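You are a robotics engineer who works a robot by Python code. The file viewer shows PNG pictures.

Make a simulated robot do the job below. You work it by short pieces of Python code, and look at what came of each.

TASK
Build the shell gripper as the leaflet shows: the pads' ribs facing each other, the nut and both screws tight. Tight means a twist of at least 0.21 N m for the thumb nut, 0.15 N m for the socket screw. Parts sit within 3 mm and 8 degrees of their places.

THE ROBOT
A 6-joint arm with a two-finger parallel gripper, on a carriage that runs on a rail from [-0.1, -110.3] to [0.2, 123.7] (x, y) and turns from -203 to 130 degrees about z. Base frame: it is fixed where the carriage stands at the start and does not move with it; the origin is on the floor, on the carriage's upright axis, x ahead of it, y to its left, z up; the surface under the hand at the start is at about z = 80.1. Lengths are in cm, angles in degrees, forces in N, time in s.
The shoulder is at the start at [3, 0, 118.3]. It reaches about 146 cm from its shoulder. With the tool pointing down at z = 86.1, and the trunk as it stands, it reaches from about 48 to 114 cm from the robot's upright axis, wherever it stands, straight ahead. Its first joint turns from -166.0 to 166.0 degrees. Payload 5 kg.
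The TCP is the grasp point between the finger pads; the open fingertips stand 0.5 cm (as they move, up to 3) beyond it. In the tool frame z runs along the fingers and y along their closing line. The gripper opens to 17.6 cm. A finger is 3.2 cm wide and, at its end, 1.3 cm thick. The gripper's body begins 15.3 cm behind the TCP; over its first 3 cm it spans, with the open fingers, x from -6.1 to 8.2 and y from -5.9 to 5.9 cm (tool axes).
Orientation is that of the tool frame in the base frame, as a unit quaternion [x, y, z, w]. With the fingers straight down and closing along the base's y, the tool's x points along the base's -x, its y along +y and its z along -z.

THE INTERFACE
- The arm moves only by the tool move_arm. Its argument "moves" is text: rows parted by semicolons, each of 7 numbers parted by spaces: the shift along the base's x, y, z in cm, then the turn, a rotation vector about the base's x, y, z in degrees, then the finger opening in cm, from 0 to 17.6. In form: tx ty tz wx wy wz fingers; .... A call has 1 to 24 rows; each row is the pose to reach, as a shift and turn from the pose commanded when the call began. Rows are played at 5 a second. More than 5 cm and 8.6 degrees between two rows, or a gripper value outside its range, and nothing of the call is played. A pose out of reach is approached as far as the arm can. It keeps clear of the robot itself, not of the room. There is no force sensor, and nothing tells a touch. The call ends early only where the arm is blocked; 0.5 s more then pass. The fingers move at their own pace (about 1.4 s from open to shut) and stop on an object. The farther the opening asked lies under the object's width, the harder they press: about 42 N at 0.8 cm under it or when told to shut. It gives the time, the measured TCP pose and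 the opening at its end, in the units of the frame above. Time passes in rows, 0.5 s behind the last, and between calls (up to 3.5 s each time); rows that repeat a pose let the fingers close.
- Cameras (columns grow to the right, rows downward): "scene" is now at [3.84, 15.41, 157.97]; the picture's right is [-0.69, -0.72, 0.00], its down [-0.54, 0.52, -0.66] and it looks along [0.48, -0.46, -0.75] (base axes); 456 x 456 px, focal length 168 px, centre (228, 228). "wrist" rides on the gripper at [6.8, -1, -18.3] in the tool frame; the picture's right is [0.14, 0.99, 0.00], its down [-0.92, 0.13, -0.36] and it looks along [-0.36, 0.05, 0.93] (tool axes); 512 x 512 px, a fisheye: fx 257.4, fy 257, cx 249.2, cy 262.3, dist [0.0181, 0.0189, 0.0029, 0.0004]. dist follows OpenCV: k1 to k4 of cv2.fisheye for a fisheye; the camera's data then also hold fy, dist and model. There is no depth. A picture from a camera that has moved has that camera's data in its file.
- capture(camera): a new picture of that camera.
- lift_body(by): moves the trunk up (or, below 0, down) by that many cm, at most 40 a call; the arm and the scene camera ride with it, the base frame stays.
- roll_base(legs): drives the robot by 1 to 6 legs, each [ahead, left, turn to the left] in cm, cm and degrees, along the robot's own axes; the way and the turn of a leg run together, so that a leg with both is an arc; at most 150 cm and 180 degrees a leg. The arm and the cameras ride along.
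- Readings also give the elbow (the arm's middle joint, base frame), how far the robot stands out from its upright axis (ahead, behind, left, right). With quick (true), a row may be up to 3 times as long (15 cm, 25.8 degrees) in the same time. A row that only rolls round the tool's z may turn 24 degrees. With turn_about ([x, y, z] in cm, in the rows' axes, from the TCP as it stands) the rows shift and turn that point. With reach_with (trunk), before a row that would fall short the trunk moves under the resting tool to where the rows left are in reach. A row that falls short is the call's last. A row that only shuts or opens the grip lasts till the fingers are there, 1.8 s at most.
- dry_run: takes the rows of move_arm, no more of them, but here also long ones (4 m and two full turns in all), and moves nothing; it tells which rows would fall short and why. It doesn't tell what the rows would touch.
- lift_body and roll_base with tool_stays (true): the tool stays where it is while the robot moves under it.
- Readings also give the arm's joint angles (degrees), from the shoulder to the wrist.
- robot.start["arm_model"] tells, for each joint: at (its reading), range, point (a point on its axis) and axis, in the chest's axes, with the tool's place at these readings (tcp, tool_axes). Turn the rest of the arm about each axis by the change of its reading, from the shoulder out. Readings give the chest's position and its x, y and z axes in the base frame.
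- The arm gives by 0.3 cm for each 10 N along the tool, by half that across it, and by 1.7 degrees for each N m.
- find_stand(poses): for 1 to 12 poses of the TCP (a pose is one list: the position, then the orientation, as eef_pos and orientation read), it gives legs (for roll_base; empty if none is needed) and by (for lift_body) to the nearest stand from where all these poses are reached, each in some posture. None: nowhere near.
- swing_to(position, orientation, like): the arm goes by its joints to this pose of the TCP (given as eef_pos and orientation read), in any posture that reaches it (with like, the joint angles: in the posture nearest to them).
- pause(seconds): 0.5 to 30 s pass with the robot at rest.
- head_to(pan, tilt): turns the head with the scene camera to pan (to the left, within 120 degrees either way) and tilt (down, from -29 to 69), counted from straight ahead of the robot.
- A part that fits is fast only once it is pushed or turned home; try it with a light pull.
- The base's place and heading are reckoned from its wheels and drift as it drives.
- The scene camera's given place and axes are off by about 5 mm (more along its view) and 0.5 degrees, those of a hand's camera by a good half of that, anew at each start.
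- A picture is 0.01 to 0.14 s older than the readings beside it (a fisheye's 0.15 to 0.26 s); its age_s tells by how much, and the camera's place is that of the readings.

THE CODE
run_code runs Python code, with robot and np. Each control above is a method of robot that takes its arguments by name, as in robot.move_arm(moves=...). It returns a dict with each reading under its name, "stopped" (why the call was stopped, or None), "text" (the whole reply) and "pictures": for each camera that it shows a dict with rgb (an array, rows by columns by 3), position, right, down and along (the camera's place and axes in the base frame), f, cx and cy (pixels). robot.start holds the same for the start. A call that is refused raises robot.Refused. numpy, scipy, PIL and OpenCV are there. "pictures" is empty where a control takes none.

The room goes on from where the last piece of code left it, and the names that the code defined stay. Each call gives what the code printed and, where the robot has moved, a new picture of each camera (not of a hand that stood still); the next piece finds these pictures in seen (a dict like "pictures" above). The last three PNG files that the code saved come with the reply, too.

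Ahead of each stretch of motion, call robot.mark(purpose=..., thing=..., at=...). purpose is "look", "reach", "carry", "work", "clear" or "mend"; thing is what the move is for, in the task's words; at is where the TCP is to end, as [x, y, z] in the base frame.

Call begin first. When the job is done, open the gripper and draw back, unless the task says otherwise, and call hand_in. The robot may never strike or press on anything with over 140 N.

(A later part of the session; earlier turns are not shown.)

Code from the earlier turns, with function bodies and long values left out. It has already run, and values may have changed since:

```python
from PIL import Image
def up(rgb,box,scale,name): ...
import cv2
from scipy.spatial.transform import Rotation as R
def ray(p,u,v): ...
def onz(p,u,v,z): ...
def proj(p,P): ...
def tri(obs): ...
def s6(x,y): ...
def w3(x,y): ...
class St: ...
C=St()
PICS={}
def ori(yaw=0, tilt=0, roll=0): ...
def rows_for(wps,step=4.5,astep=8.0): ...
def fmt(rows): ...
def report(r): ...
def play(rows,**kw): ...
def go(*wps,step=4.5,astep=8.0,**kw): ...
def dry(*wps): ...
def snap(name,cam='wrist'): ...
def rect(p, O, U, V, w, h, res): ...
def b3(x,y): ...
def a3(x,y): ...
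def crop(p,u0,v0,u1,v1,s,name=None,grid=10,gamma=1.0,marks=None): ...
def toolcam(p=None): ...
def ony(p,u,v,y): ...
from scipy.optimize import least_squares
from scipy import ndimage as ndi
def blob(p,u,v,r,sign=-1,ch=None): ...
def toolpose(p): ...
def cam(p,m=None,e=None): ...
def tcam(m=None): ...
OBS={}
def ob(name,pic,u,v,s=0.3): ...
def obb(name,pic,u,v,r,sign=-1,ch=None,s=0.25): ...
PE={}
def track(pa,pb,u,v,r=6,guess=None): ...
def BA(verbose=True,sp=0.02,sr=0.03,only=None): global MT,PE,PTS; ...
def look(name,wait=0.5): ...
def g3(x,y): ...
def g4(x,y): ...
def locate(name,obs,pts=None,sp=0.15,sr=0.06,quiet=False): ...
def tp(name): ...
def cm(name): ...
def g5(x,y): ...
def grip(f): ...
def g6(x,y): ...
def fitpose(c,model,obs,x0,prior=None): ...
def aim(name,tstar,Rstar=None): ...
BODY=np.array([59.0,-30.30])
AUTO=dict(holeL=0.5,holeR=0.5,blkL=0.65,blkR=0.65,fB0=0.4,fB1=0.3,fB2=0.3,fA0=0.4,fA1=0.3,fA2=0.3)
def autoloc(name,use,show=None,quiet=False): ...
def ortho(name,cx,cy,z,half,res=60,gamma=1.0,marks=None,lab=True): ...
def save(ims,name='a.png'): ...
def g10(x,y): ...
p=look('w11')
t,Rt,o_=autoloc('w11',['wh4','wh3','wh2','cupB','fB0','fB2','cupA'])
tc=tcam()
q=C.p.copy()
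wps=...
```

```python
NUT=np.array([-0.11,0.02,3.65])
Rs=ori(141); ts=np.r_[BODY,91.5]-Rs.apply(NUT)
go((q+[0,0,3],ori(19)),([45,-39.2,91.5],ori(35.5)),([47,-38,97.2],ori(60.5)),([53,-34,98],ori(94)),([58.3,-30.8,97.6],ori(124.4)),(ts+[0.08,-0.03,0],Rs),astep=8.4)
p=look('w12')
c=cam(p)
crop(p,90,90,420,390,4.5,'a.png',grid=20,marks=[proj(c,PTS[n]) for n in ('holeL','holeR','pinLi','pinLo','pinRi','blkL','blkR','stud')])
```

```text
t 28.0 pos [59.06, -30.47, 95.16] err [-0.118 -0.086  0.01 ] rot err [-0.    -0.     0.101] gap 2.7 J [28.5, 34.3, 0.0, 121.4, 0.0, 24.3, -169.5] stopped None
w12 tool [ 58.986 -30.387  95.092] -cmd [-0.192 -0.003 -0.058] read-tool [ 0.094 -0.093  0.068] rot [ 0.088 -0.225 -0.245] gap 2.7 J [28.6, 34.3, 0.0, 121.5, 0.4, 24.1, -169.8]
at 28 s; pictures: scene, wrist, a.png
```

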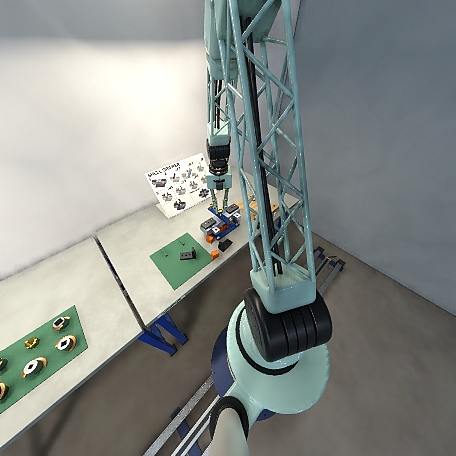

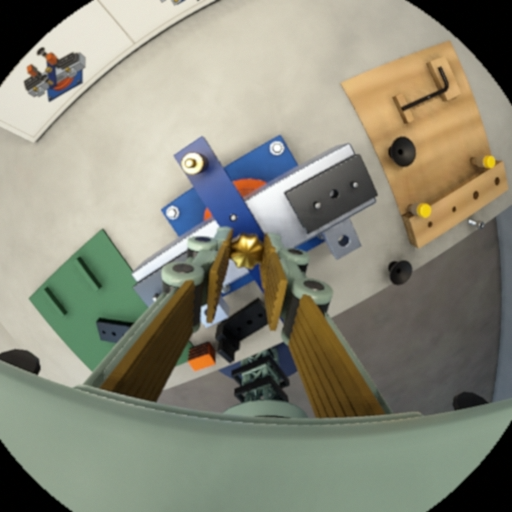

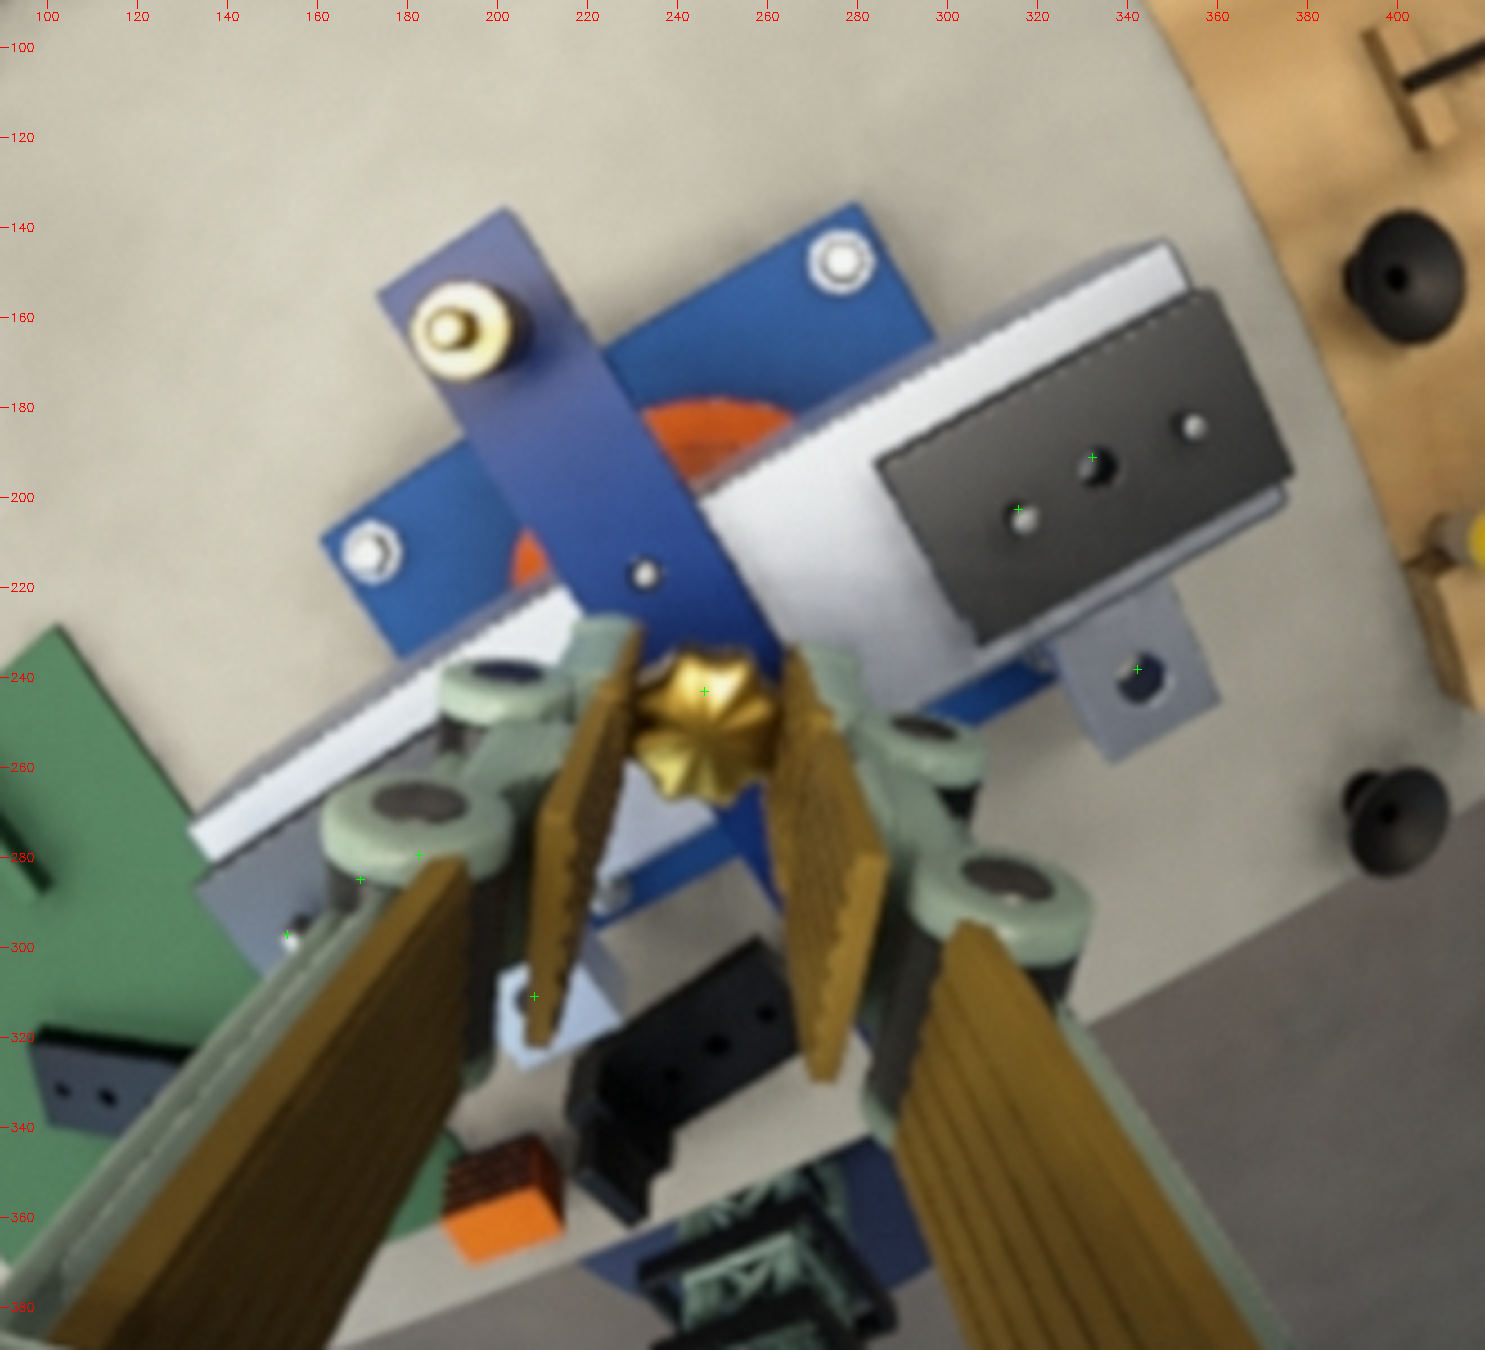

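```python
for n,o1 in o_.items(): OBS[n]['w11']=o1
p=PICS['w12']; c=cam(p)
for n,a in [('pinRi',(1025,520)),('pinRo',(1195,427)),('pinLo',(290,941)),('boltR',(842,261)),('boltL',(367,554))]: ob(n,'w12',*g6(*a),.45)
ob('holeR','w12',*g6(1098,467),.5); ob('blkR','w12',*g6(1141,677),.5)
for n,a in [('plateR',(859,201)),('plateL',(318,539)),('matc',(59,622))]: ob(n,'w12',*g6(*a),.6)
for n,a,r in [('cupA',(1396,277),4),('cupB',(1388,813),3.5),('fB2',(766,1013),3.5),('fB0',(717,1045),4),('fA2',(62,1089),3.3),('fA0',(108,1097),3.6)]: print(n,obb(n,'w12',*g6(*a),r,s=.35))
for n,r in [('wh4',4),('wh3',4),('wh2',5.5),('wh1',5)]: print(n,obb(n,'w12',*(proj(c,PTS[n])+[1,1.5]),r,s=.3))
ob('P2','w12',*g6(462,331),.4); ob('P2','w9',231.4,351.0,.4)
ob('T2','w12',*g6(448,330),.4); ob('T2','w9',230.0,359.5,.5)
BA(sp=0.11,sr=0.05,only=['P2','T2','cup','wh','hole','stud','blk','fB','fA','pin','bolt','plate','mat','scr','board'])
t,Rt=tp('w12'); print(t,t-C.p,PE['w12'],'nut',t+Rt.apply(NUT))
tc=tcam()
a=crop(p,205,205,295,295,8); b=crop(p,340,30,512,260,720/230)
Image.fromarray(np.hstack([a,b[:720]])).save('a.png')
```

```text
cupA (np.float64(400.14), np.float64(151.52))
cupB (np.float64(398.25), np.float64(270.47))
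fB2 (np.float64(259.85), np.float64(314.92))
fB0 (np.float64(249.04), np.float64(321.84))
fA2 (np.float64(103.39), np.float64(331.84))
fA0 (np.float64(113.44), np.float64(333.45))
wh4 (np.float64(429.6), np.float64(223.99))
wh3 (np.float64(453.63), np.float64(208.87))
wh2 (np.float64(475.38), np.float64(194.72))
wh1 (np.float64(496.64), np.float64(180.71))
holeR [ 59.001 -39.509  89.883] {'w0': [-0.1, 0.0], 'w1': [0.0, -0.1], 'w12': [-0.1, 0.0], 'w6': [-0.0, 0.1], 'w9': [0.0, -0.0]}
holeL [ 59.02  -21.079  89.879] {'w1': [-0.1, 0.0], 'w3': [0.0, -0.0], 'w4': [0.0, -0.0], 'w5': [-0.0, -0.0], 'w6': [0.1, 0.0], 'w9': [0.0, 0.0]}
blkR [ 53.498 -38.798  87.776] {'w0': [0.1, 0.1], 'w1': [-0.1, -0.0], 'w10': [-0.1, -0.1], 'w12': [0.1, 0.3], 'w6': [0.0, 0.1], 'w9': [0.0, -0.0]}
blkL [ 53.5   -21.791  87.804] {'w0': [0.0, 0.0], 'w1': [-0.1, -0.3], 'w3': [0.1, -0.3], 'w4': [-0.5, 0.2], 'w6': [0.1, 0.0], 'w9': [-0.0, 0.1]}
pinN [ 56.426 -30.289  89.206] {'w1': [0.1, 0.0], 'w3': [0.0, -0.1], 'w4': [-0.1, -0.0]}
pinF [ 61.561 -30.312  89.084] {'w1': [0.2, 0.1], 'w3': [0.2, -0.3], 'w4': [-0.3, -0.1]}
cupA [ 57.633 -52.355  81.778] {'w0': [-0.1, -0.1], 'w1': [-0.3, -0.1], 'w10': [0.1, -0.0], 'w11': [0.0, 0.0], 'w12': [0.0, -0.1], 'w9': [-0.0, 0.0]}
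boltR [ 65.199 -38.044  81.024] {'w1': [0.5, -0.2], 'w12': [0.0, -0.2], 'w3': [-0.2, 0.1], 'w4': [0.1, -0.1]}
boltL [ 65.228 -22.648  81.265] {'w1': [-0.3, 0.2], 'w12': [0.3, -0.1], 'w3': [0.2, 0.1], 'w4': [-0.1, 0.3], 'w5': [0.3, -0.4]}
plateR [ 66.398 -39.321  80.594] {'w1': [0.2, -0.2], 'w12': [-0.0, 0.1], 'w3': [-0.0, 0.2], 'w4': [-0.2, -0.2]}
plateL [ 66.442 -21.438  80.802] {'w1': [-0.1, 0.0], 'w12': [0.0, -0.1], 'w3': [-0.1, -0.0], 'w4': [0.2, 0.3], 'w5': [-0.0, -0.2]}
board [ 68.928 -49.889  79.799] {'w0': [-0.1, -0.1], 'w1': [0.3, 0.1], 'w3': [-0.1, 0.1], 'w4': [0.0, -0.1], 'w6': [0.1, 0.0]}
matc [ 69.463 -11.74   79.938] {'w1': [-0.1, -0.2], 'w12': [-0.4, 0.2], 'w3': [-0.2, 0.1], 'w6': [-0.2, -0.1]}
matd [69.486 13.399 79.952] {'w0': [-0.0, -0.1], 'w1': [0.0, 0.1], 'w3': [-0.0, -0.0]}
pinLi [ 58.999 -23.093  90.736] {'w1': [-0.1, -0.0], 'w3': [0.1, 0.1], 'w4': [0.0, 0.0], 'w6': [-0.1, 0.0]}
pinLo [ 59.016 -19.091  90.747] {'w1': [-0.0, 0.0], 'w12': [0.1, -0.0], 'w3': [-0.1, -0.1], 'w4': [0.0, 0.1], 'w6': [0.1, 0.0]}
pinRi [ 59.    -37.515  90.688] {'w1': [0.0, 0.1], 'w12': [-0.2, -0.1], 'w3': [-0.3, -0.5], 'w6': [0.2, -0.3]}
pinRo [ 59.    -41.475  90.814] {'w1': [-0.1, 0.0], 'w12': [-0.0, 0.0], 'w6': [0.3, -0.1]}
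stud [ 58.973 -30.309  90.783] {'w1': [0.2, 0.0], 'w3': [0.1, -0.1], 'w4': [-0.1, -0.0]}
fA1 [53.865 -3.104 81.536] {'w3': [-0.0, -0.0], 'w4': [0.1, 0.0], 'w5': [-0.0, -0.0]}
fA0 [55.023 -1.493 81.56 ] {'w0': [0.1, 0.1], 'w12': [0.1, 0.2], 'w3': [-0.1, -0.1], 'w4': [0.1, 0.0], 'w5': [-0.1, 0.1]}
fA2 [56.194  0.128 81.579] {'w0': [0.2, -0.0], 'w12': [0.1, 0.0], 'w3': [-0.1, 0.1], 'w4': [0.1, 0.0], 'w5': [0.0, -0.0]}
fB2 [ 46.393 -24.736  81.229] {'w0': [0.0, -0.1], 'w10': [0.0, 0.1], 'w11': [0.0, -0.0], 'w12': [0.1, -0.0], 'w3': [-0.2, 0.1], 'w4': [0.0, 0.1], 'w6': [-0.1, -0.0], 'w9': [0.1, 0.1]}
fB0 [ 46.128 -22.756  81.214] {'w0': [0.1, 0.0], 'w10': [-0.0, 0.0], 'w11': [0.0, -0.1], 'w12': [0.2, 0.0], 'w3': [-0.1, 0.0], 'w4': [0.1, 0.2], 'w6': [-0.1, 0.0]}
fB1 [ 45.858 -20.765  81.224] {'w0': [-0.1, -0.0], 'w10': [0.1, 0.0], 'w3': [-0.1, 0.2], 'w6': [-0.1, 0.0], 'w9': [0.0, -0.0]}
studB [ 58.925 -30.327  88.258] {'w3': [0.2, 0.1], 'w4': [-0.1, -0.2]}
cupB [ 41.986 -45.894  81.595] {'w0': [0.1, 0.0], 'w10': [-0.1, -0.1], 'w11': [0.0, 0.1], 'w12': [0.0, 0.1], 'w9': [0.0, 0.1]}
wh4 [ 46.486 -52.781  82.229] {'w0': [-0.0, -0.0], 'w10': [-0.0, 0.0], 'w11': [0.0, 0.0], 'w12': [-0.1, -0.0], 'w9': [0.0, -0.1]}
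wh3 [ 46.488 -57.768  82.231] {'w0': [0.0, -0.1], 'w10': [0.0, 0.0], 'w11': [-0.0, 0.0], 'w12': [0.0, -0.1], 'w9': [0.0, -0.1]}
wh2 [ 46.501 -62.755  82.223] {'w0': [-0.0, -0.1], 'w10': [0.1, 0.1], 'w11': [-0.0, -0.1], 'w12': [-0.1, -0.1], 'w9': [-0.0, -0.1]}
wh1 [ 46.493 -68.219  82.257] {'w0': [0.0, -0.1], 'w10': [-0.0, 0.0], 'w12': [-0.0, -0.0]}
scrA [ 41.455 -62.577  82.379] {'w0': [-0.1, -0.3], 'w10': [0.2, 0.1], 'w9': [-0.2, 0.1]}
scrAb [ 41.436 -62.437  79.788] {'w10': [-0.1, 0.0], 'w9': [0.1, -0.0]}
boardb [ 68.876 -70.727  80.069] {'w10': [-0.2, 0.1], 'w9': [0.2, -0.1]}
P2 [ 67.488 -30.371  92.227] {'w12': [-0.2, 0.1], 'w9': [-0.2, -0.1]}
T2 [ 67.494 -30.384  93.321] {'w12': [-0.1, 0.0], 'w9': [-0.2, -0.1]}
MT [-0.052  0.303  0.463  0.075 -0.29  -0.136] sd [0.031 0.024 0.114 0.044 0.069 0.084] cost 47.57828057897629 306
[ 59.146 -30.38   95.048] [-0.032  0.003 -0.102] [ 0.16   0.006 -0.044 -0.001 -0.008  0.096] nut [ 59.063 -30.321  91.398]
at 28 s; pictures: a.png
```

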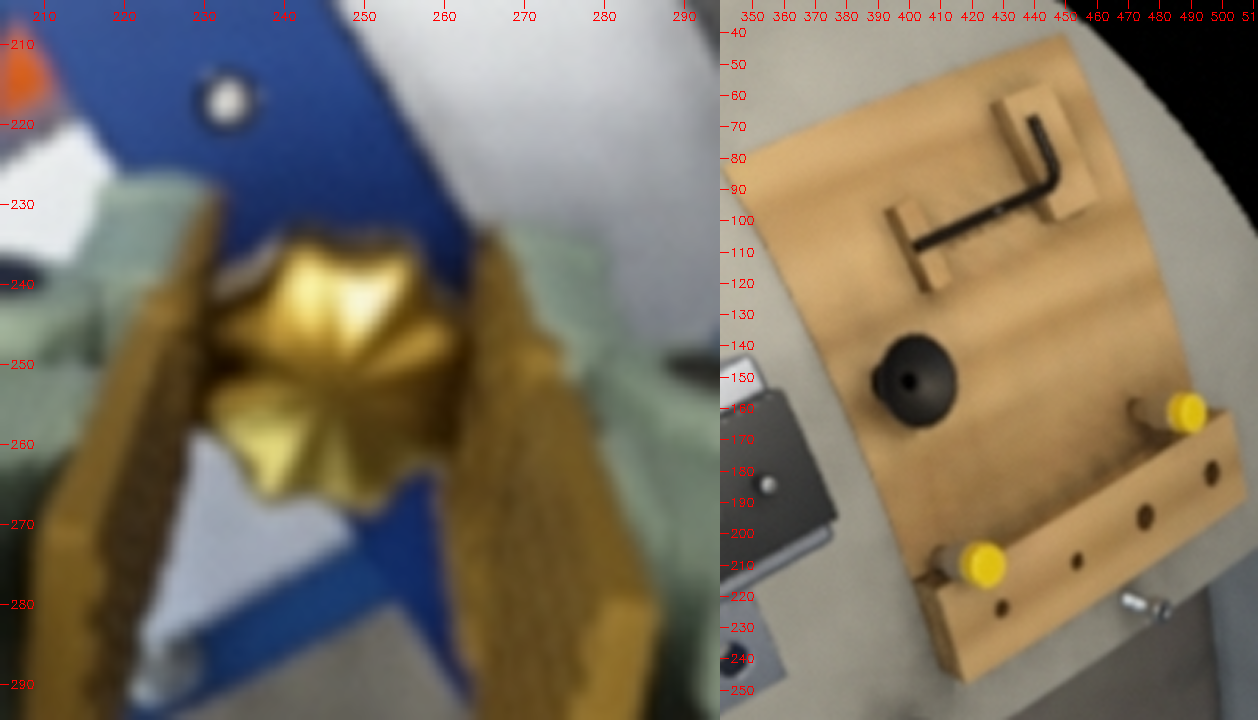

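```python
BODY=np.array([59.0,-30.30])
AUTO.update(boltL=0.8,boltR=0.8)
def loc2(name,ref,feats,r=5,quiet=True):
    # locate by tracking patches from an already located, similar picture
    p=PICS[name]; c=cam(p); cr=cm(ref); o={}
    for n in feats:
        a=proj(cr,PTS[n]); g=proj(c,PTS[n])
        if min(*a,*g)<12 or max(*a,*g)>499: continue
        uv=track(PICS[ref],p,*a,r=r,guess=tuple(g))
        if np.linalg.norm(uv-g)<6: o[n]=(*uv,0.3)
    return locate(name,o,quiet=quiet)
F141=['holeR','blkR','boltL','boltR','T2','cupA','cupB','wh4','wh3','pinRo','pinRi']
robot.mark(purpose='carry',thing='thumb nut',at=[59.05,-30.35,94.1])
q=C.p+[-0.06,0.02,0]
go((q+[0,0,-0.4],),(q+[0,0,-0.95],))
p=look('w13')
t,Rt=loc2('w13','w12',F141,quiet=False); print('true-cmd',t-C.p,'nut',t+Rt.apply(NUT))
save([crop(PICS[n],205,205,295,295,8) for n in ('w12','w13')])
```

```text
t 29.1 pos [58.99, -30.43, 94.46] err [-0.128 -0.066  0.26 ] rot err [ 0.178 -0.185 -0.045] gap 2.7 J [28.6, 34.9, 0.0, 121.6, 0.4, 23.5, -169.8] stopped None
w13 tool [ 58.954 -30.339  94.398] -cmd [-0.164  0.025  0.198] read-tool [ 0.046 -0.091  0.052] rot [ 0.018 -0.123 -0.247] gap 2.7 J [28.5, 34.9, 0.0, 121.5, 0.2, 23.6, -169.7]
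w13 e [ 0.163 -0.051 -0.006  0.024 -0.022  0.006] tool [ 59.117 -30.39   94.393] res {'holeR': [0.2, 0.0], 'blkR': [-0.1, 0.1], 'boltL': [0.0, -0.2], 'boltR': [-0.3, 0.1], 'T2': [-0.1, 0.0], 'cupA': [-0.1, -0.1], 'cupB': [0.0, 0.0], 'wh4': [0.1, -0.0], 'wh3': [-0.2, -0.1], 'pinRo': [0.0, -0.1], 'pinRi': [0.3, 0.0]}
true-cmd [-0.001 -0.026  0.193] nut [ 59.028 -30.333  90.742]
at 30 s; pictures: scene, wrist, a.png
```

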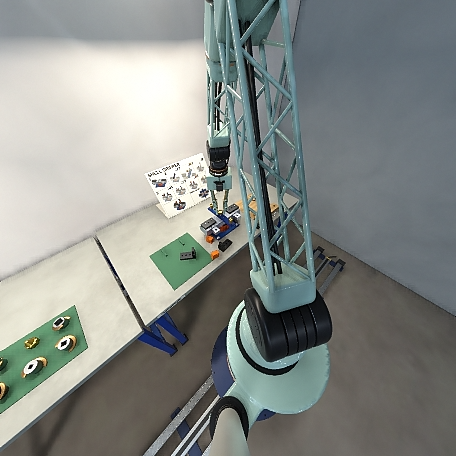

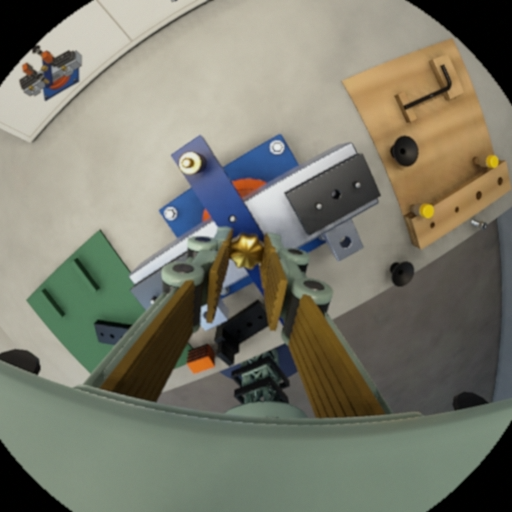

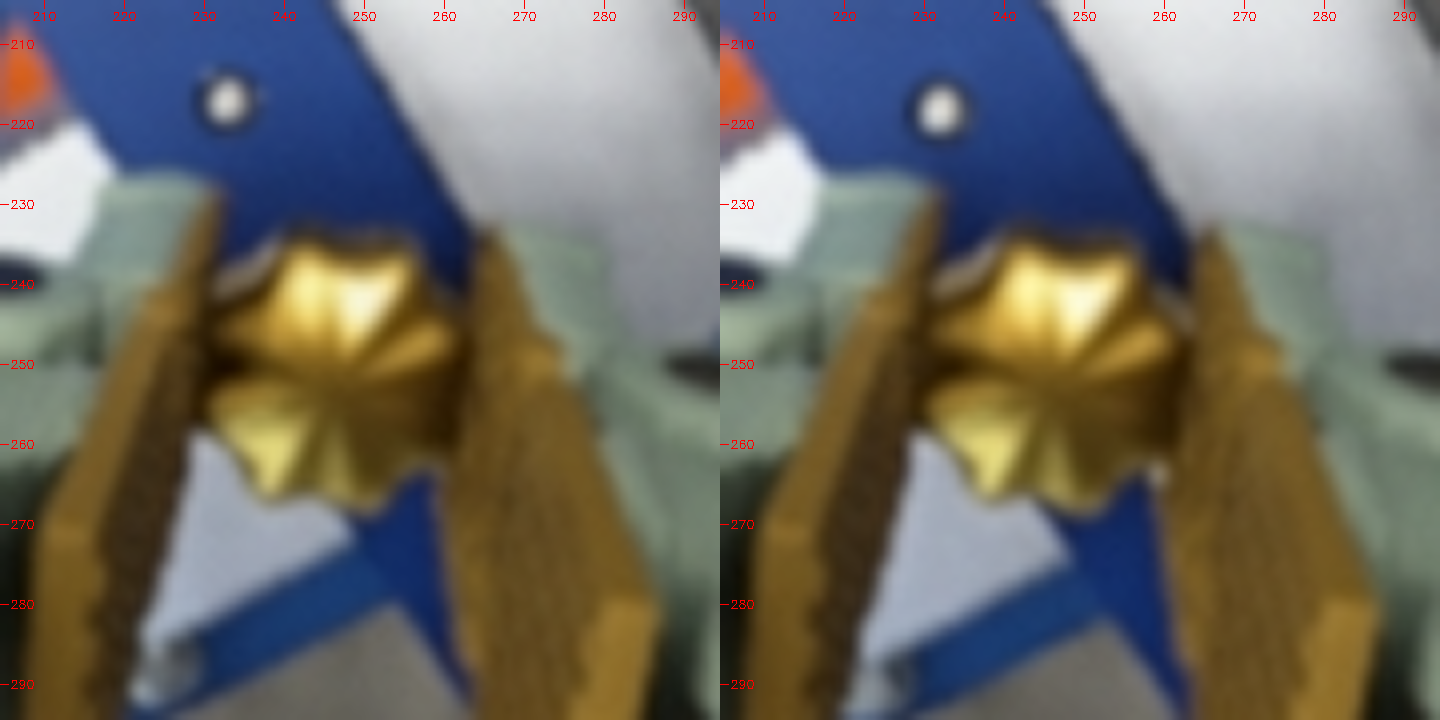

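```python
def yaw_of(Rt):
    v=Rt.apply([0,1,0]); return np.degrees(np.arctan2(-v[0],v[1]))
def spin(ang,pivot,dz=0,f=None,step=23.9,**kw):
    # turn about the vertical through pivot (tool-frame point), ang<0 is clockwise from above
    n=int(np.ceil(abs(ang)/step-1e-9)); P=C.p+C.R.apply(pivot); rows=[]
    for i in range(1,n+1):
        Rr=R.from_euler('z',ang*i/n,degrees=True)*C.R
        rows.append((P-Rr.apply(pivot)+[0,0,dz*i/n],Rr,C.f if f is None else f))
    return play(rows,**kw)
robot.mark(purpose='work',thing='thumb nut',at=[59.0,-30.3,94.1])
try:
    spin(-334,NUT,dz=-0.1)
    p=look('w14')
except robot.Refused as e: print('refused',e)
```

```text
t 33.8 pos [59.06, -30.45, 94.17] err [-0.072 -0.135  0.07 ] rot err [0.267 0.315 0.029] gap 2.7 J [28.6, 35.2, 0.0, 121.3, 0.2, 23.8, 164.2] stopped None
w14 tool [ 58.969 -30.539  94.122] -cmd [-0.163 -0.224  0.022] read-tool [0.101 0.079 0.018] rot [0.274 0.245 0.372] gap 2.7 J [28.6, 35.2, 0.0, 121.3, 0.3, 23.9, 163.7]
at 34 s; pictures: scene, wrist
```

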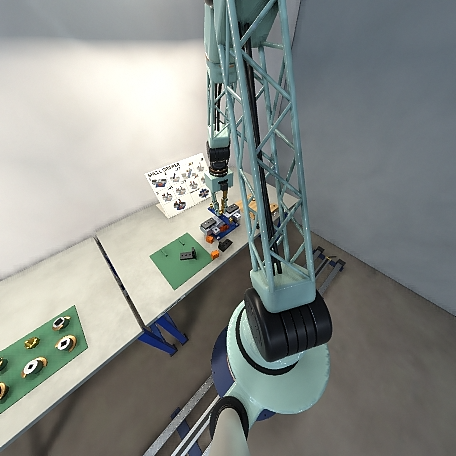

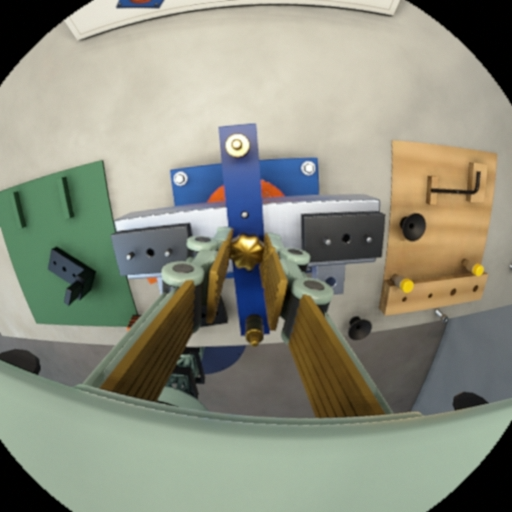

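```python
def warp_track(ref,name,n,half=0.9,res=14,z=None):
    # match a flat patch around map point n between two pictures, in the horizontal plane through it
    P=PTS[n]; cr=cm(ref); c=cm(name)
    O=P+[-half,-half,0]
    A=cv2.cvtColor(rect(cr,O,[0,1,0],[1,0,0],2*half,2*half,res),cv2.COLOR_RGB2GRAY).astype(np.float32)
    m=0.6
    B=cv2.cvtColor(rect(c,O+[-m,-m,0],[0,1,0],[1,0,0],2*half+2*m,2*half+2*m,res),cv2.COLOR_RGB2GRAY).astype(np.float32)
    Mx=cv2.matchTemplate(B,A,cv2.TM_CCOEFF_NORMED); j,i=np.unravel_index(Mx.argmax(),Mx.shape)
    if not(0<i<Mx.shape[1]-1 and 0<j<Mx.shape[0]-1): return None,0
    sub=lambda a,b,c:0.5*(a-c)/(a-2*b+c)
    di=i+sub(*Mx[j,i-1:i+2]); dj=j+sub(*Mx[j-1:j+2,i])
    return proj(c,P+[dj/res-m,di/res-m,0]),Mx[j,i]
AUTO.update(holeR=.5,holeL=.5)
p=PICS['w14']
t,Rt,o_=autoloc('w14',['holeL','holeR','wh4','wh3','wh2','cupA','fA0','fA2'])
print('true-cmd',t-C.p,'nut',t+Rt.apply(NUT))
save([crop(PICS[n],205,205,295,295,8) for n in ('w13','w14')])
```

```text
w14 e [ 0.133  0.185 -0.016  0.025 -0.005 -0.052] tool [ 59.103 -30.355  94.106] res {'holeL': [-0.1, -0.1], 'holeR': [0.1, 0.1], 'wh4': [0.0, 0.1], 'wh3': [-0.1, -0.1], 'wh2': [-0.2, -0.0], 'cupA': [-0.0, 0.1], 'fA0': [-0.1, 0.0], 'fA2': [-0.0, -0.1]}
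true-cmd [-0.029 -0.039  0.006] nut [ 58.976 -30.331  90.457]
at 34 s; pictures: a.png
```

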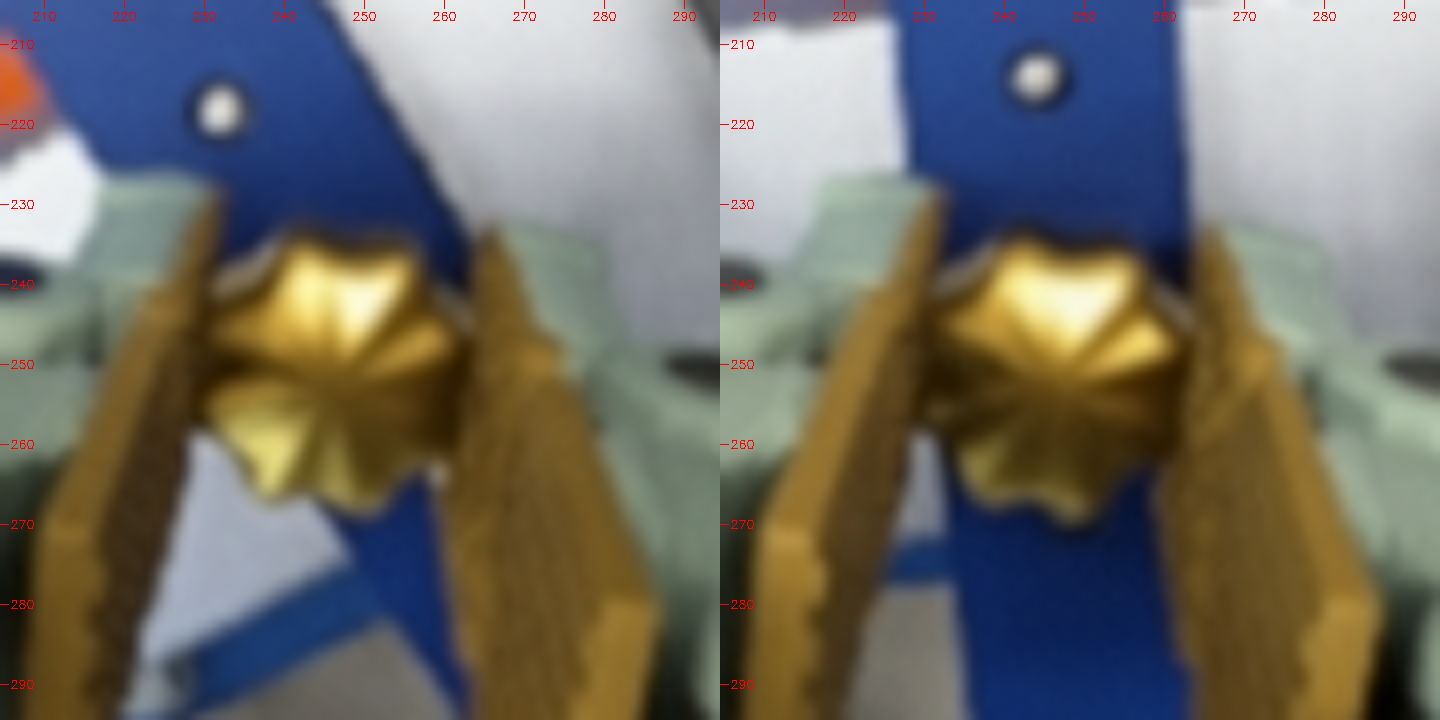

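```python
def restroke(centre,ang=334,dz=-0.3,f_open=3.7,f_close=2.3,turn=None):
    grip(f_open)
    n=14; rows=[]; p0=C.p.copy()
    for i in range(1,n+1): rows.append((p0+(centre-p0)*i/n,R.from_euler('z',ang*i/n,degrees=True)*C.R,f_open))
    rows.append((rows[-1][0],rows[-1][1],f_close))
    play(rows)
    return spin(-(turn or ang),np.zeros(3),dz=dz)
cen=np.r_[BODY+[0.02,0.03],94.15]
restroke(cen,dz=-0.32)
p=look('w15')
FN=['holeL','holeR','wh4','wh3','wh2','cupA','fA0','fA2']
t,Rt,o_=autoloc('w15',FN,quiet=True)
print('tool',t,'true-cmd',t-C.p)
save([crop(PICS[n],205,205,295,295,8) for n in ('w14','w15')])
```

```text
t 35.0 pos [59.11, -30.4, 94.19] err [-0.022 -0.085  0.09 ] rot err [0.    0.    0.029] gap 3.71 J [28.4, 35.1, 0.0, 121.6, -0.1, 23.2, 164.7] stopped None
t 39.8 pos [58.9, -30.4, 94.19] err [-0.12 -0.13  0.04] rot err [-0.07   0.146  0.209] gap 2.88 J [28.5, 35.1, 0.0, 121.6, -0.3, 23.5, -169.5] stopped None
t 44.0 pos [58.9, -30.52, 93.88] err [-0.12 -0.25  0.05] rot err [-0.329  0.153 -0.44 ] gap 2.88 J [28.3, 35.1, 0.0, 121.8, -0.9, 23.0, 166.0] stopped None
w15 tool [ 58.883 -30.411  94.033] -cmd [-0.137 -0.141  0.203] read-tool [ 0.017 -0.109 -0.153] rot [-0.324  0.136 -0.522] gap 2.88 J [28.3, 35.1, 0.0, 121.8, -0.9, 22.9, 166.0]
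tool [ 59.044 -30.315  93.965] true-cmd [ 0.024 -0.045  0.135]
at 44 s; pictures: scene, wrist, a.png
```

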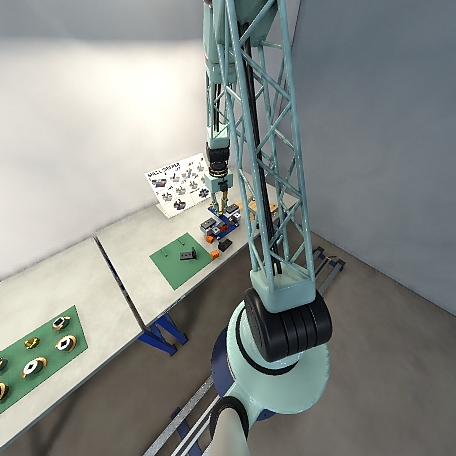

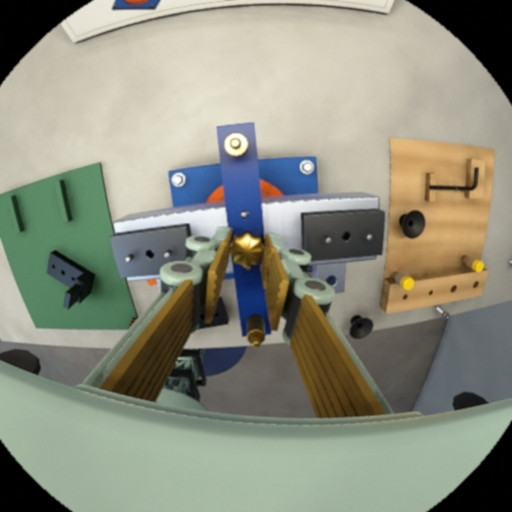

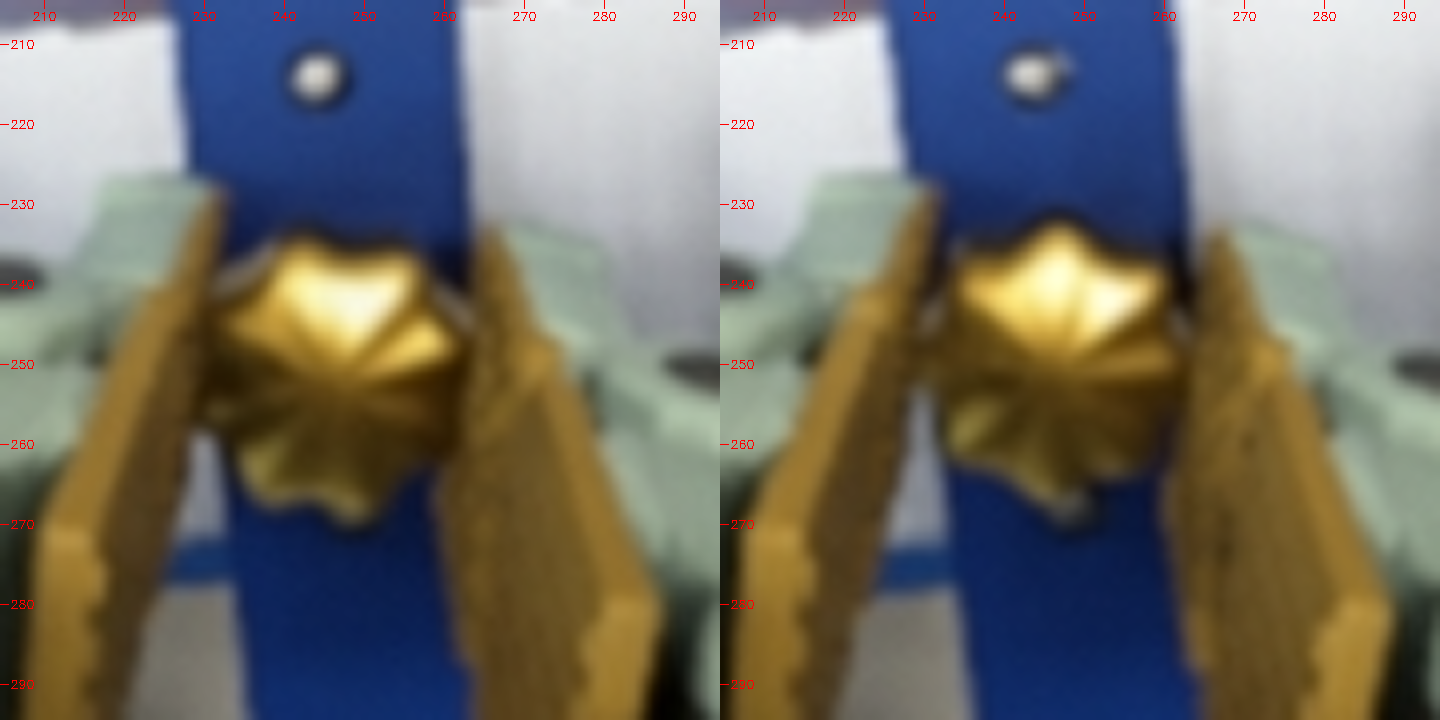

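```python
zs=93.97
ims=[]
for k,B in enumerate((298.5,315,315)):
    restroke(np.r_[BODY+[0.0,0.03],zs],ang=B,dz=-0.14,f_close=2.42)
    nm='n%d'%k; p=look(nm)
    t,Rt,o_=autoloc(nm,FN,quiet=True)
    print('>>> tool',t,'true-cmd',t-C.p); zs=t[2]+0.02
    ims.append(crop(p,215,210,285,285,7))
save(ims)
```

```text
t 45.1 pos [58.82, -30.23, 93.96] err [-0.2   0.04  0.13] rot err [ 0.088 -0.241 -0.085] gap 3.69 J [28.5, 35.1, 0.0, 122.1, 0.4, 22.5, 164.2] stopped None
t 49.4 pos [58.97, -30.39, 94.06] err [-0.03 -0.12  0.09] rot err [ 0.091 -0.069 -0.134] gap 2.69 J [28.5, 35.1, 0.0, 121.8, 0.0, 23.1, -133.9] stopped None
t 53.2 pos [58.97, -30.42, 93.93] err [-0.03 -0.15  0.1 ] rot err [-0.342  0.039 -0.667] gap 2.69 J [28.4, 35.2, 0.0, 121.8, -0.7, 22.9, 165.9] stopped None
n0 tool [ 58.763 -30.389  93.943] -cmd [-0.237 -0.119  0.113] read-tool [ 0.217 -0.031 -0.013] rot [-0.267  0.045 -0.642] gap 2.69 J [28.4, 35.2, 0.0, 121.8, -0.7, 23.0, 165.9]
>>> tool [ 58.985 -30.302  93.882] true-cmd [-0.015 -0.032  0.052]
t 54.4 pos [58.99, -30.3, 93.81] err [-0.01 -0.03 -0.02] rot err [-0.026 -0.228 -0.212] gap 3.62 J [28.5, 35.2, 0.0, 121.9, 0.3, 22.8, 164.5] stopped None
t 58.9 pos [58.93, -30.27, 93.98] err [-0.07   0.     0.078] rot err [0.156 0.045 0.203] gap 2.67 J [28.5, 35.2, 0.0, 121.9, 0.3, 23.0, -151.0] stopped None
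t 62.9 pos [58.89, -30.41, 93.84] err [-0.11  -0.14   0.078] rot err [-0.075  0.355 -0.44 ] gap 2.67 J [28.4, 35.3, 0.0, 121.7, -0.5, 23.2, 165.6] stopped None
n1 tool [ 58.791 -30.437  93.698] -cmd [-0.209 -0.167 -0.064] read-tool [0.099 0.017 0.142] rot [-0.093  0.236 -0.526] gap 2.67 J [28.4, 35.3, 0.0, 121.7, -0.4, 23.2, 165.4]
>>> tool [ 58.919 -30.301  93.79 ] true-cmd [-0.081 -0.031  0.028]
t 63.9 pos [59.14, -30.39, 93.87] err [ 0.14  -0.12   0.108] rot err [-0.075  0.354 -0.085] gap 3.73 J [28.2, 35.4, 0.0, 121.5, -0.7, 23.4, 165.5] stopped None
t 68.5 pos [58.89, -30.36, 93.96] err [-0.11 -0.09  0.15] rot err [-0.034  0.412 -0.154] gap 2.66 J [28.4, 35.3, 0.0, 121.7, -0.4, 23.2, -149.9] stopped None
t 72.5 pos [58.72, -30.39, 93.72] err [-0.28 -0.12  0.05] rot err [-0.088  0.241 -0.212] gap 2.66 J [28.4, 35.5, 0.0, 121.6, -0.6, 23.2, 165.4] stopped None
n2 tool [ 58.826 -30.333  93.564] -cmd [-0.174 -0.063 -0.106] read-tool [-0.106 -0.057  0.156] rot [-0.129  0.209 -0.156] gap 2.66 J [28.4, 35.5, 0.0, 121.6, -0.6, 23.1, 165.3]
>>> tool [ 58.963 -30.302  93.694] true-cmd [-0.037 -0.032  0.024]
at 73 s; pictures: scene, wrist, a.png
```

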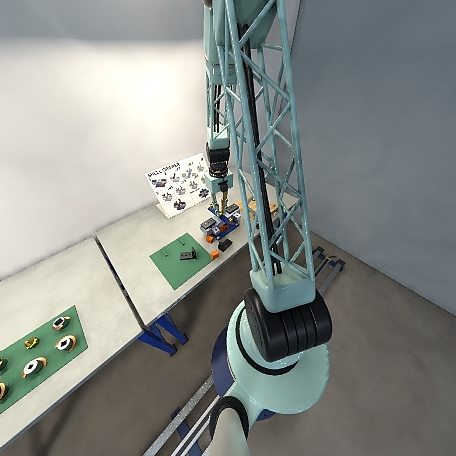

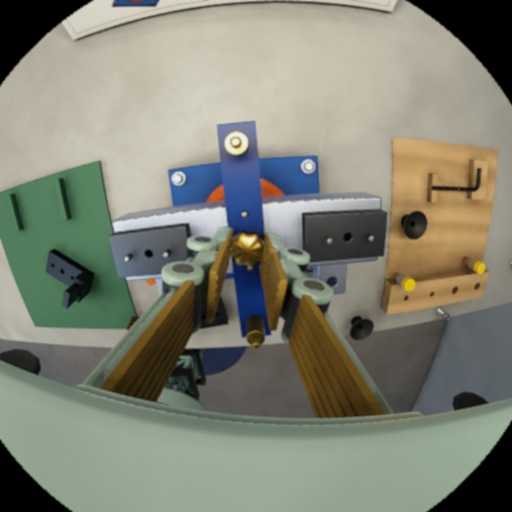

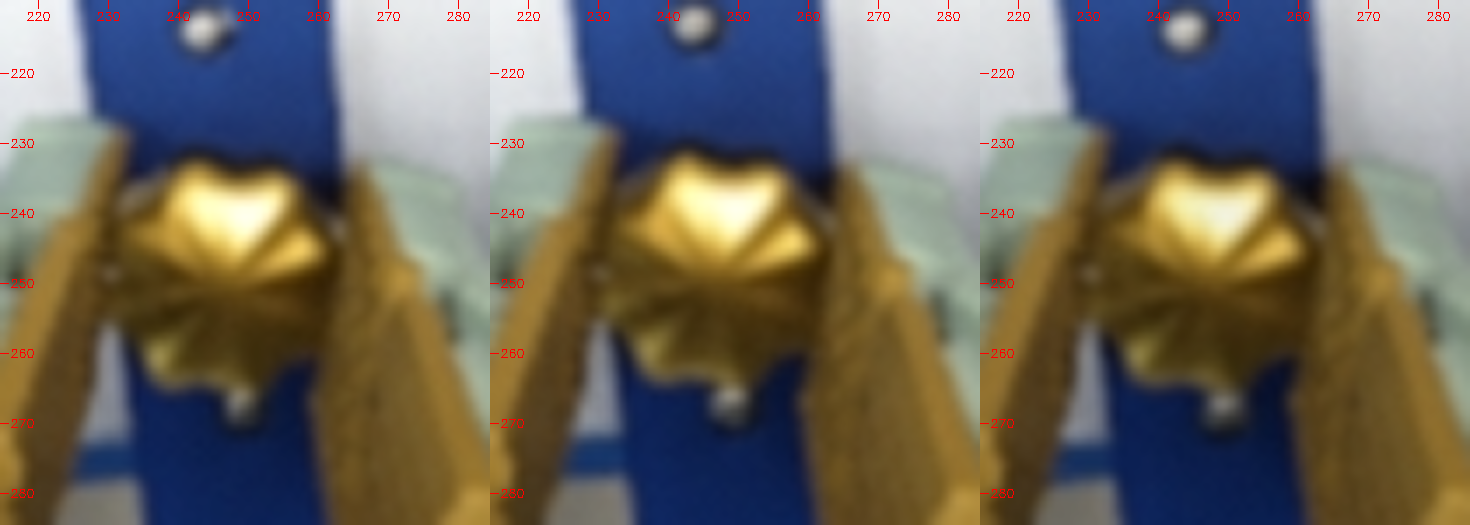

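```python
import io,contextlib
def nutz(nm):
    # height of the nut's top from its silhouette: compare with picture n0 along the stud axis
    p=PICS[nm]; uv=track(PICS['n0'],p,246.5,244,r=11)
    c=cm(nm); zz=np.arange(89.5,93,0.005); pr=proj(c,np.c_[np.tile(BODY,(len(zz),1)),zz])
    return zz[np.argmin(np.abs(pr[:,1]-(uv[1]+5)))]
print([round(nutz(n),2) for n in ('n0','n1','n2')])
ims=[]; zs=93.68
for k in range(3,7):
    with contextlib.redirect_stdout(io.StringIO()):
        restroke(np.r_[BODY+[0.02,0.03],zs],ang=315,dz=-0.13,f_close=2.42)
    nm='n%d'%k; p=look(nm)
    t,Rt,o_=autoloc(nm,FN,quiet=True)
    print('>>> tool',t,'true-cmd',t-C.p,'nutz',nutz(nm)); zs-=0.11
    ims.append(crop(p,215,210,285,285,6))
    if p['gap']>2.76: break
save(ims)
```

```text
[np.float64(91.38), np.float64(91.28), np.float64(91.21)]
n3 tool [ 58.795 -30.421  93.492] -cmd [-0.225 -0.151 -0.058] read-tool [ 0.175 -0.009  0.018] rot [-0.071  0.106 -0.77 ] gap 2.75 J [28.4, 35.5, 0.0, 121.8, -0.3, 22.6, 165.5]
>>> tool [ 59.048 -30.322  93.527] true-cmd [ 0.028 -0.052 -0.023] nutz 91.08499999999856
n4 tool [ 58.98  -30.408  93.396] -cmd [-0.04  -0.138 -0.044] read-tool [ 0.09  -0.052  0.064] rot [-0.275 -0.266 -0.426] gap 2.85 J [28.4, 35.5, 0.0, 122.0, -0.2, 22.3, 165.1]
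>>> tool [ 59.069 -30.324  93.485] true-cmd [ 0.049 -0.054  0.045] nutz 91.29499999999837
at 92 s; pictures: scene, wrist, a.png
```

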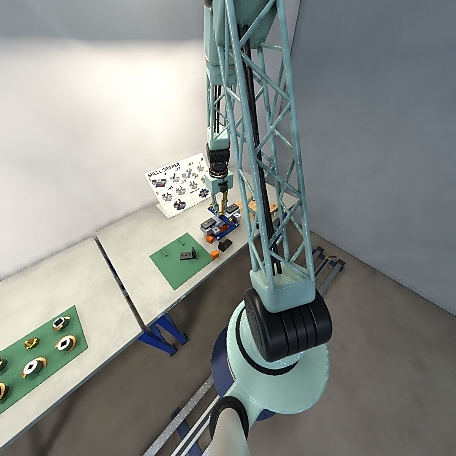

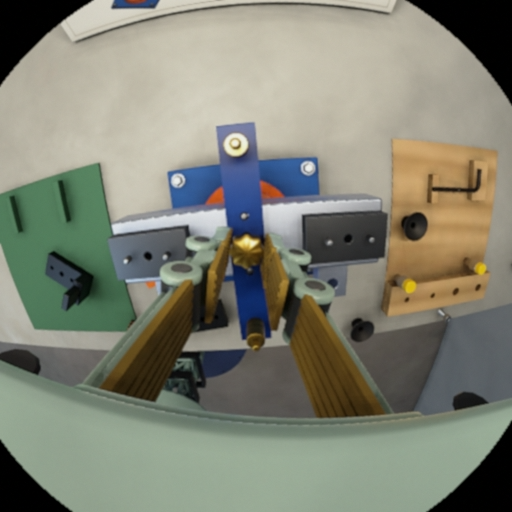

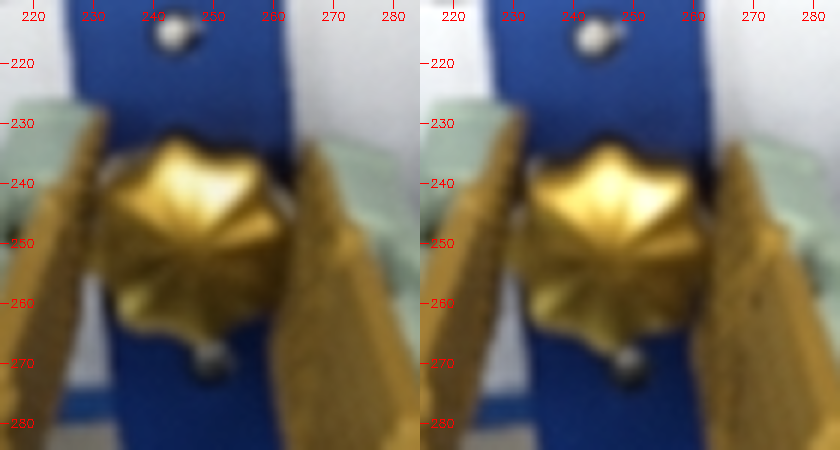

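```python
def starfit(nm,show=False):
    # silhouette of the brass nut against the blue bar, near and far side
    c=cm(nm); z0=91.0; res=50; h=2.2
    im=rect(c,[BODY[0]-h,BODY[1]-h,z0],[0,1,0],[1,0,0],2*h,2*h,res).astype(float)
    f=im[...,0]-im[...,2]
    pts=[]
    for a in np.r_[np.arange(-40,41,2),np.arange(145,216,2)]:
        d=np.array([np.cos(np.radians(a)),np.sin(np.radians(a))]); rr=np.arange(0.8,2.0,0.01)
        val=ndi.map_coordinates(f,[(h+rr*d[0])*res-.5,(h+rr*d[1])*res-.5],order=1)
        k=np.where(val<-5)[0]
        if len(k): pts.append(rr[k[0]]*d)
    pts=np.array(pts)
    def r_(x):
        q=pts-[x[0],x[1]]; a=np.arctan2(q[:,1],q[:,0]); return np.hypot(*q.T)-(x[2]+x[3]*np.cos(8*a)+x[4]*np.sin(8*a))
    s=least_squares(r_,[0,0,1.4,0,0],loss='soft_l1',f_scale=0.03)
    x=s.x; cp=c['position']; k=(BODY[0]-cp[0])/(cp[2]-z0)
    return dict(z=round(z0+x[0]/k,2),dy=round(x[1],3),r=round(x[2],3),amp=round(np.hypot(x[3],x[4]),3),phase=round(np.degrees(np.arctan2(x[4],x[3]))/8,1))
for nm in ('w14','w15','n0','n1','n2','n3','n4'): print(nm,starfit(nm),round(yaw_of(tp(nm)[1]),2))
save([ortho(n,59,-30.3,91,2.2,60) for n in ('w14','w15','n0','n2','n3','n4')])
```

```text
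w14 {'z': np.float64(91.97), 'dy': np.float64(0.071), 'r': np.float64(1.605), 'amp': np.float64(0.074), 'phase': np.float64(9.9)} 167.32
w15 {'z': np.float64(91.6), 'dy': np.float64(-0.02), 'r': np.float64(1.568), 'amp': np.float64(0.087), 'phase': np.float64(-6.6)} 166.46
n0 {'z': np.float64(91.48), 'dy': np.float64(0.051), 'r': np.float64(1.54), 'amp': np.float64(0.075), 'phase': np.float64(8.0)} 166.31
n1 {'z': np.float64(91.38), 'dy': np.float64(0.029), 'r': np.float64(1.537), 'amp': np.float64(0.073), 'phase': np.float64(8.7)} 166.5
n2 {'z': np.float64(91.29), 'dy': np.float64(0.027), 'r': np.float64(1.524), 'amp': np.float64(0.072), 'phase': np.float64(9.2)} 166.79
n3 {'z': np.float64(91.12), 'dy': np.float64(0.017), 'r': np.float64(1.538), 'amp': np.float64(0.087), 'phase': np.float64(2.6)} 166.29
n4 {'z': np.float64(91.22), 'dy': np.float64(-0.003), 'r': np.float64(1.534), 'amp': np.float64(0.085), 'phase': np.float64(-5.4)} 166.59
at 92 s; pictures: a.png
```

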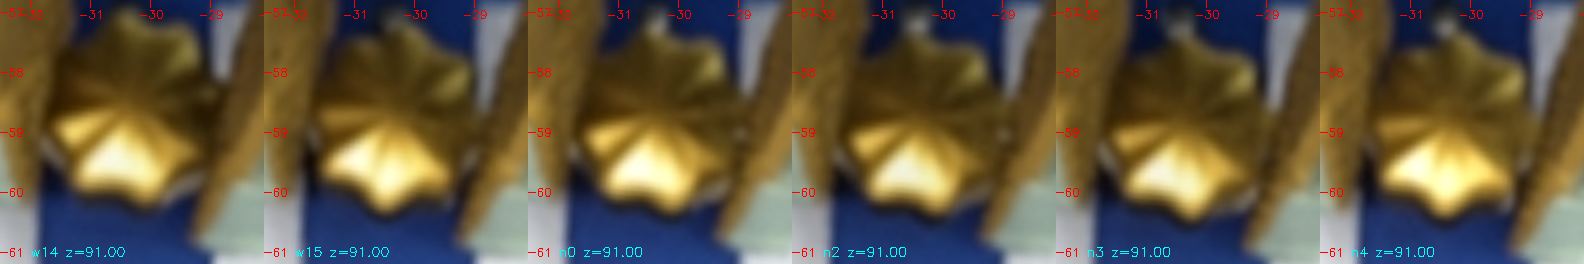

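```python
grip(3.6)
go((np.r_[BODY+[0.0,0.03],93.4],R.from_euler('z',30.5,degrees=True)*C.R,3.6),astep=16)
grip(2.2)
look('n5'); 
FN2=['holeL','holeR','wh4','wh3','cupA','fA0','fA2']
t,Rt,o_=autoloc('n5',FN2,quiet=True); print(starfit('n5'),yaw_of(Rt),yaw_of(C.R))
spin(-10,np.zeros(3),step=5)
look('n6'); t,Rt,o_=autoloc('n6',FN2,quiet=True); print(starfit('n6'),yaw_of(Rt),yaw_of(C.R))
save([ortho(n,59,-30.3,91,2.2,90) for n in ('n4','n5','n6')])
```

```text
t 93.0 pos [59.01, -30.25, 93.53] err [-0.01  0.02  0.09] rot err [0.013 0.114 0.029] gap 3.62 J [28.4, 35.6, 0.0, 121.7, -0.1, 22.9, 164.6] stopped None
t 93.8 pos [59.13, -30.27, 93.5] err [0.13 0.   0.1 ] rot err [0.096 0.131 0.106] gap 3.62 J [28.3, 35.7, 0.0, 121.7, -0.3, 22.8, 134.2] stopped None
t 94.5 pos [59.1, -30.4, 93.36] err [ 0.1  -0.13 -0.04] rot err [0.    0.    0.106] gap 2.64 J [28.4, 35.7, 0.0, 121.7, -0.3, 22.7, 134.1] stopped None
n5 tool [ 59.031 -30.345  93.429] -cmd [ 0.031 -0.075  0.029] read-tool [ 0.069 -0.055 -0.069] rot [-0.114  0.025  0.204] gap 2.64 J [28.4, 35.7, 0.0, 121.7, -0.3, 22.7, 134.2]
{'z': np.float64(91.23), 'dy': np.float64(-0.001), 'r': np.float64(1.525), 'amp': np.float64(0.076), 'phase': np.float64(-5.6)} -162.40366282115406 -162.49999999999994
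t 95.7 pos [59.1, -30.32, 93.41] err [ 0.1  -0.05  0.01] rot err [-0.092 -0.351  0.99 ] gap 2.77 J [28.4, 35.6, 0.0, 122.0, 0.1, 22.1, 143.0] stopped None
n6 tool [ 58.953 -30.424  93.482] -cmd [-0.047 -0.154  0.082] read-tool [ 0.137  0.104 -0.072] rot [-0.09  -0.357  0.591] gap 2.83 J [28.5, 35.6, 0.0, 122.0, 0.1, 22.1, 143.2]
{'z': np.float64(91.16), 'dy': np.float64(-0.045), 'r': np.float64(1.546), 'amp': np.float64(0.073), 'phase': np.float64(-5.2)} -171.86825525367635 -172.49999999999994
at 96 s; pictures: scene, wrist, a.png
```

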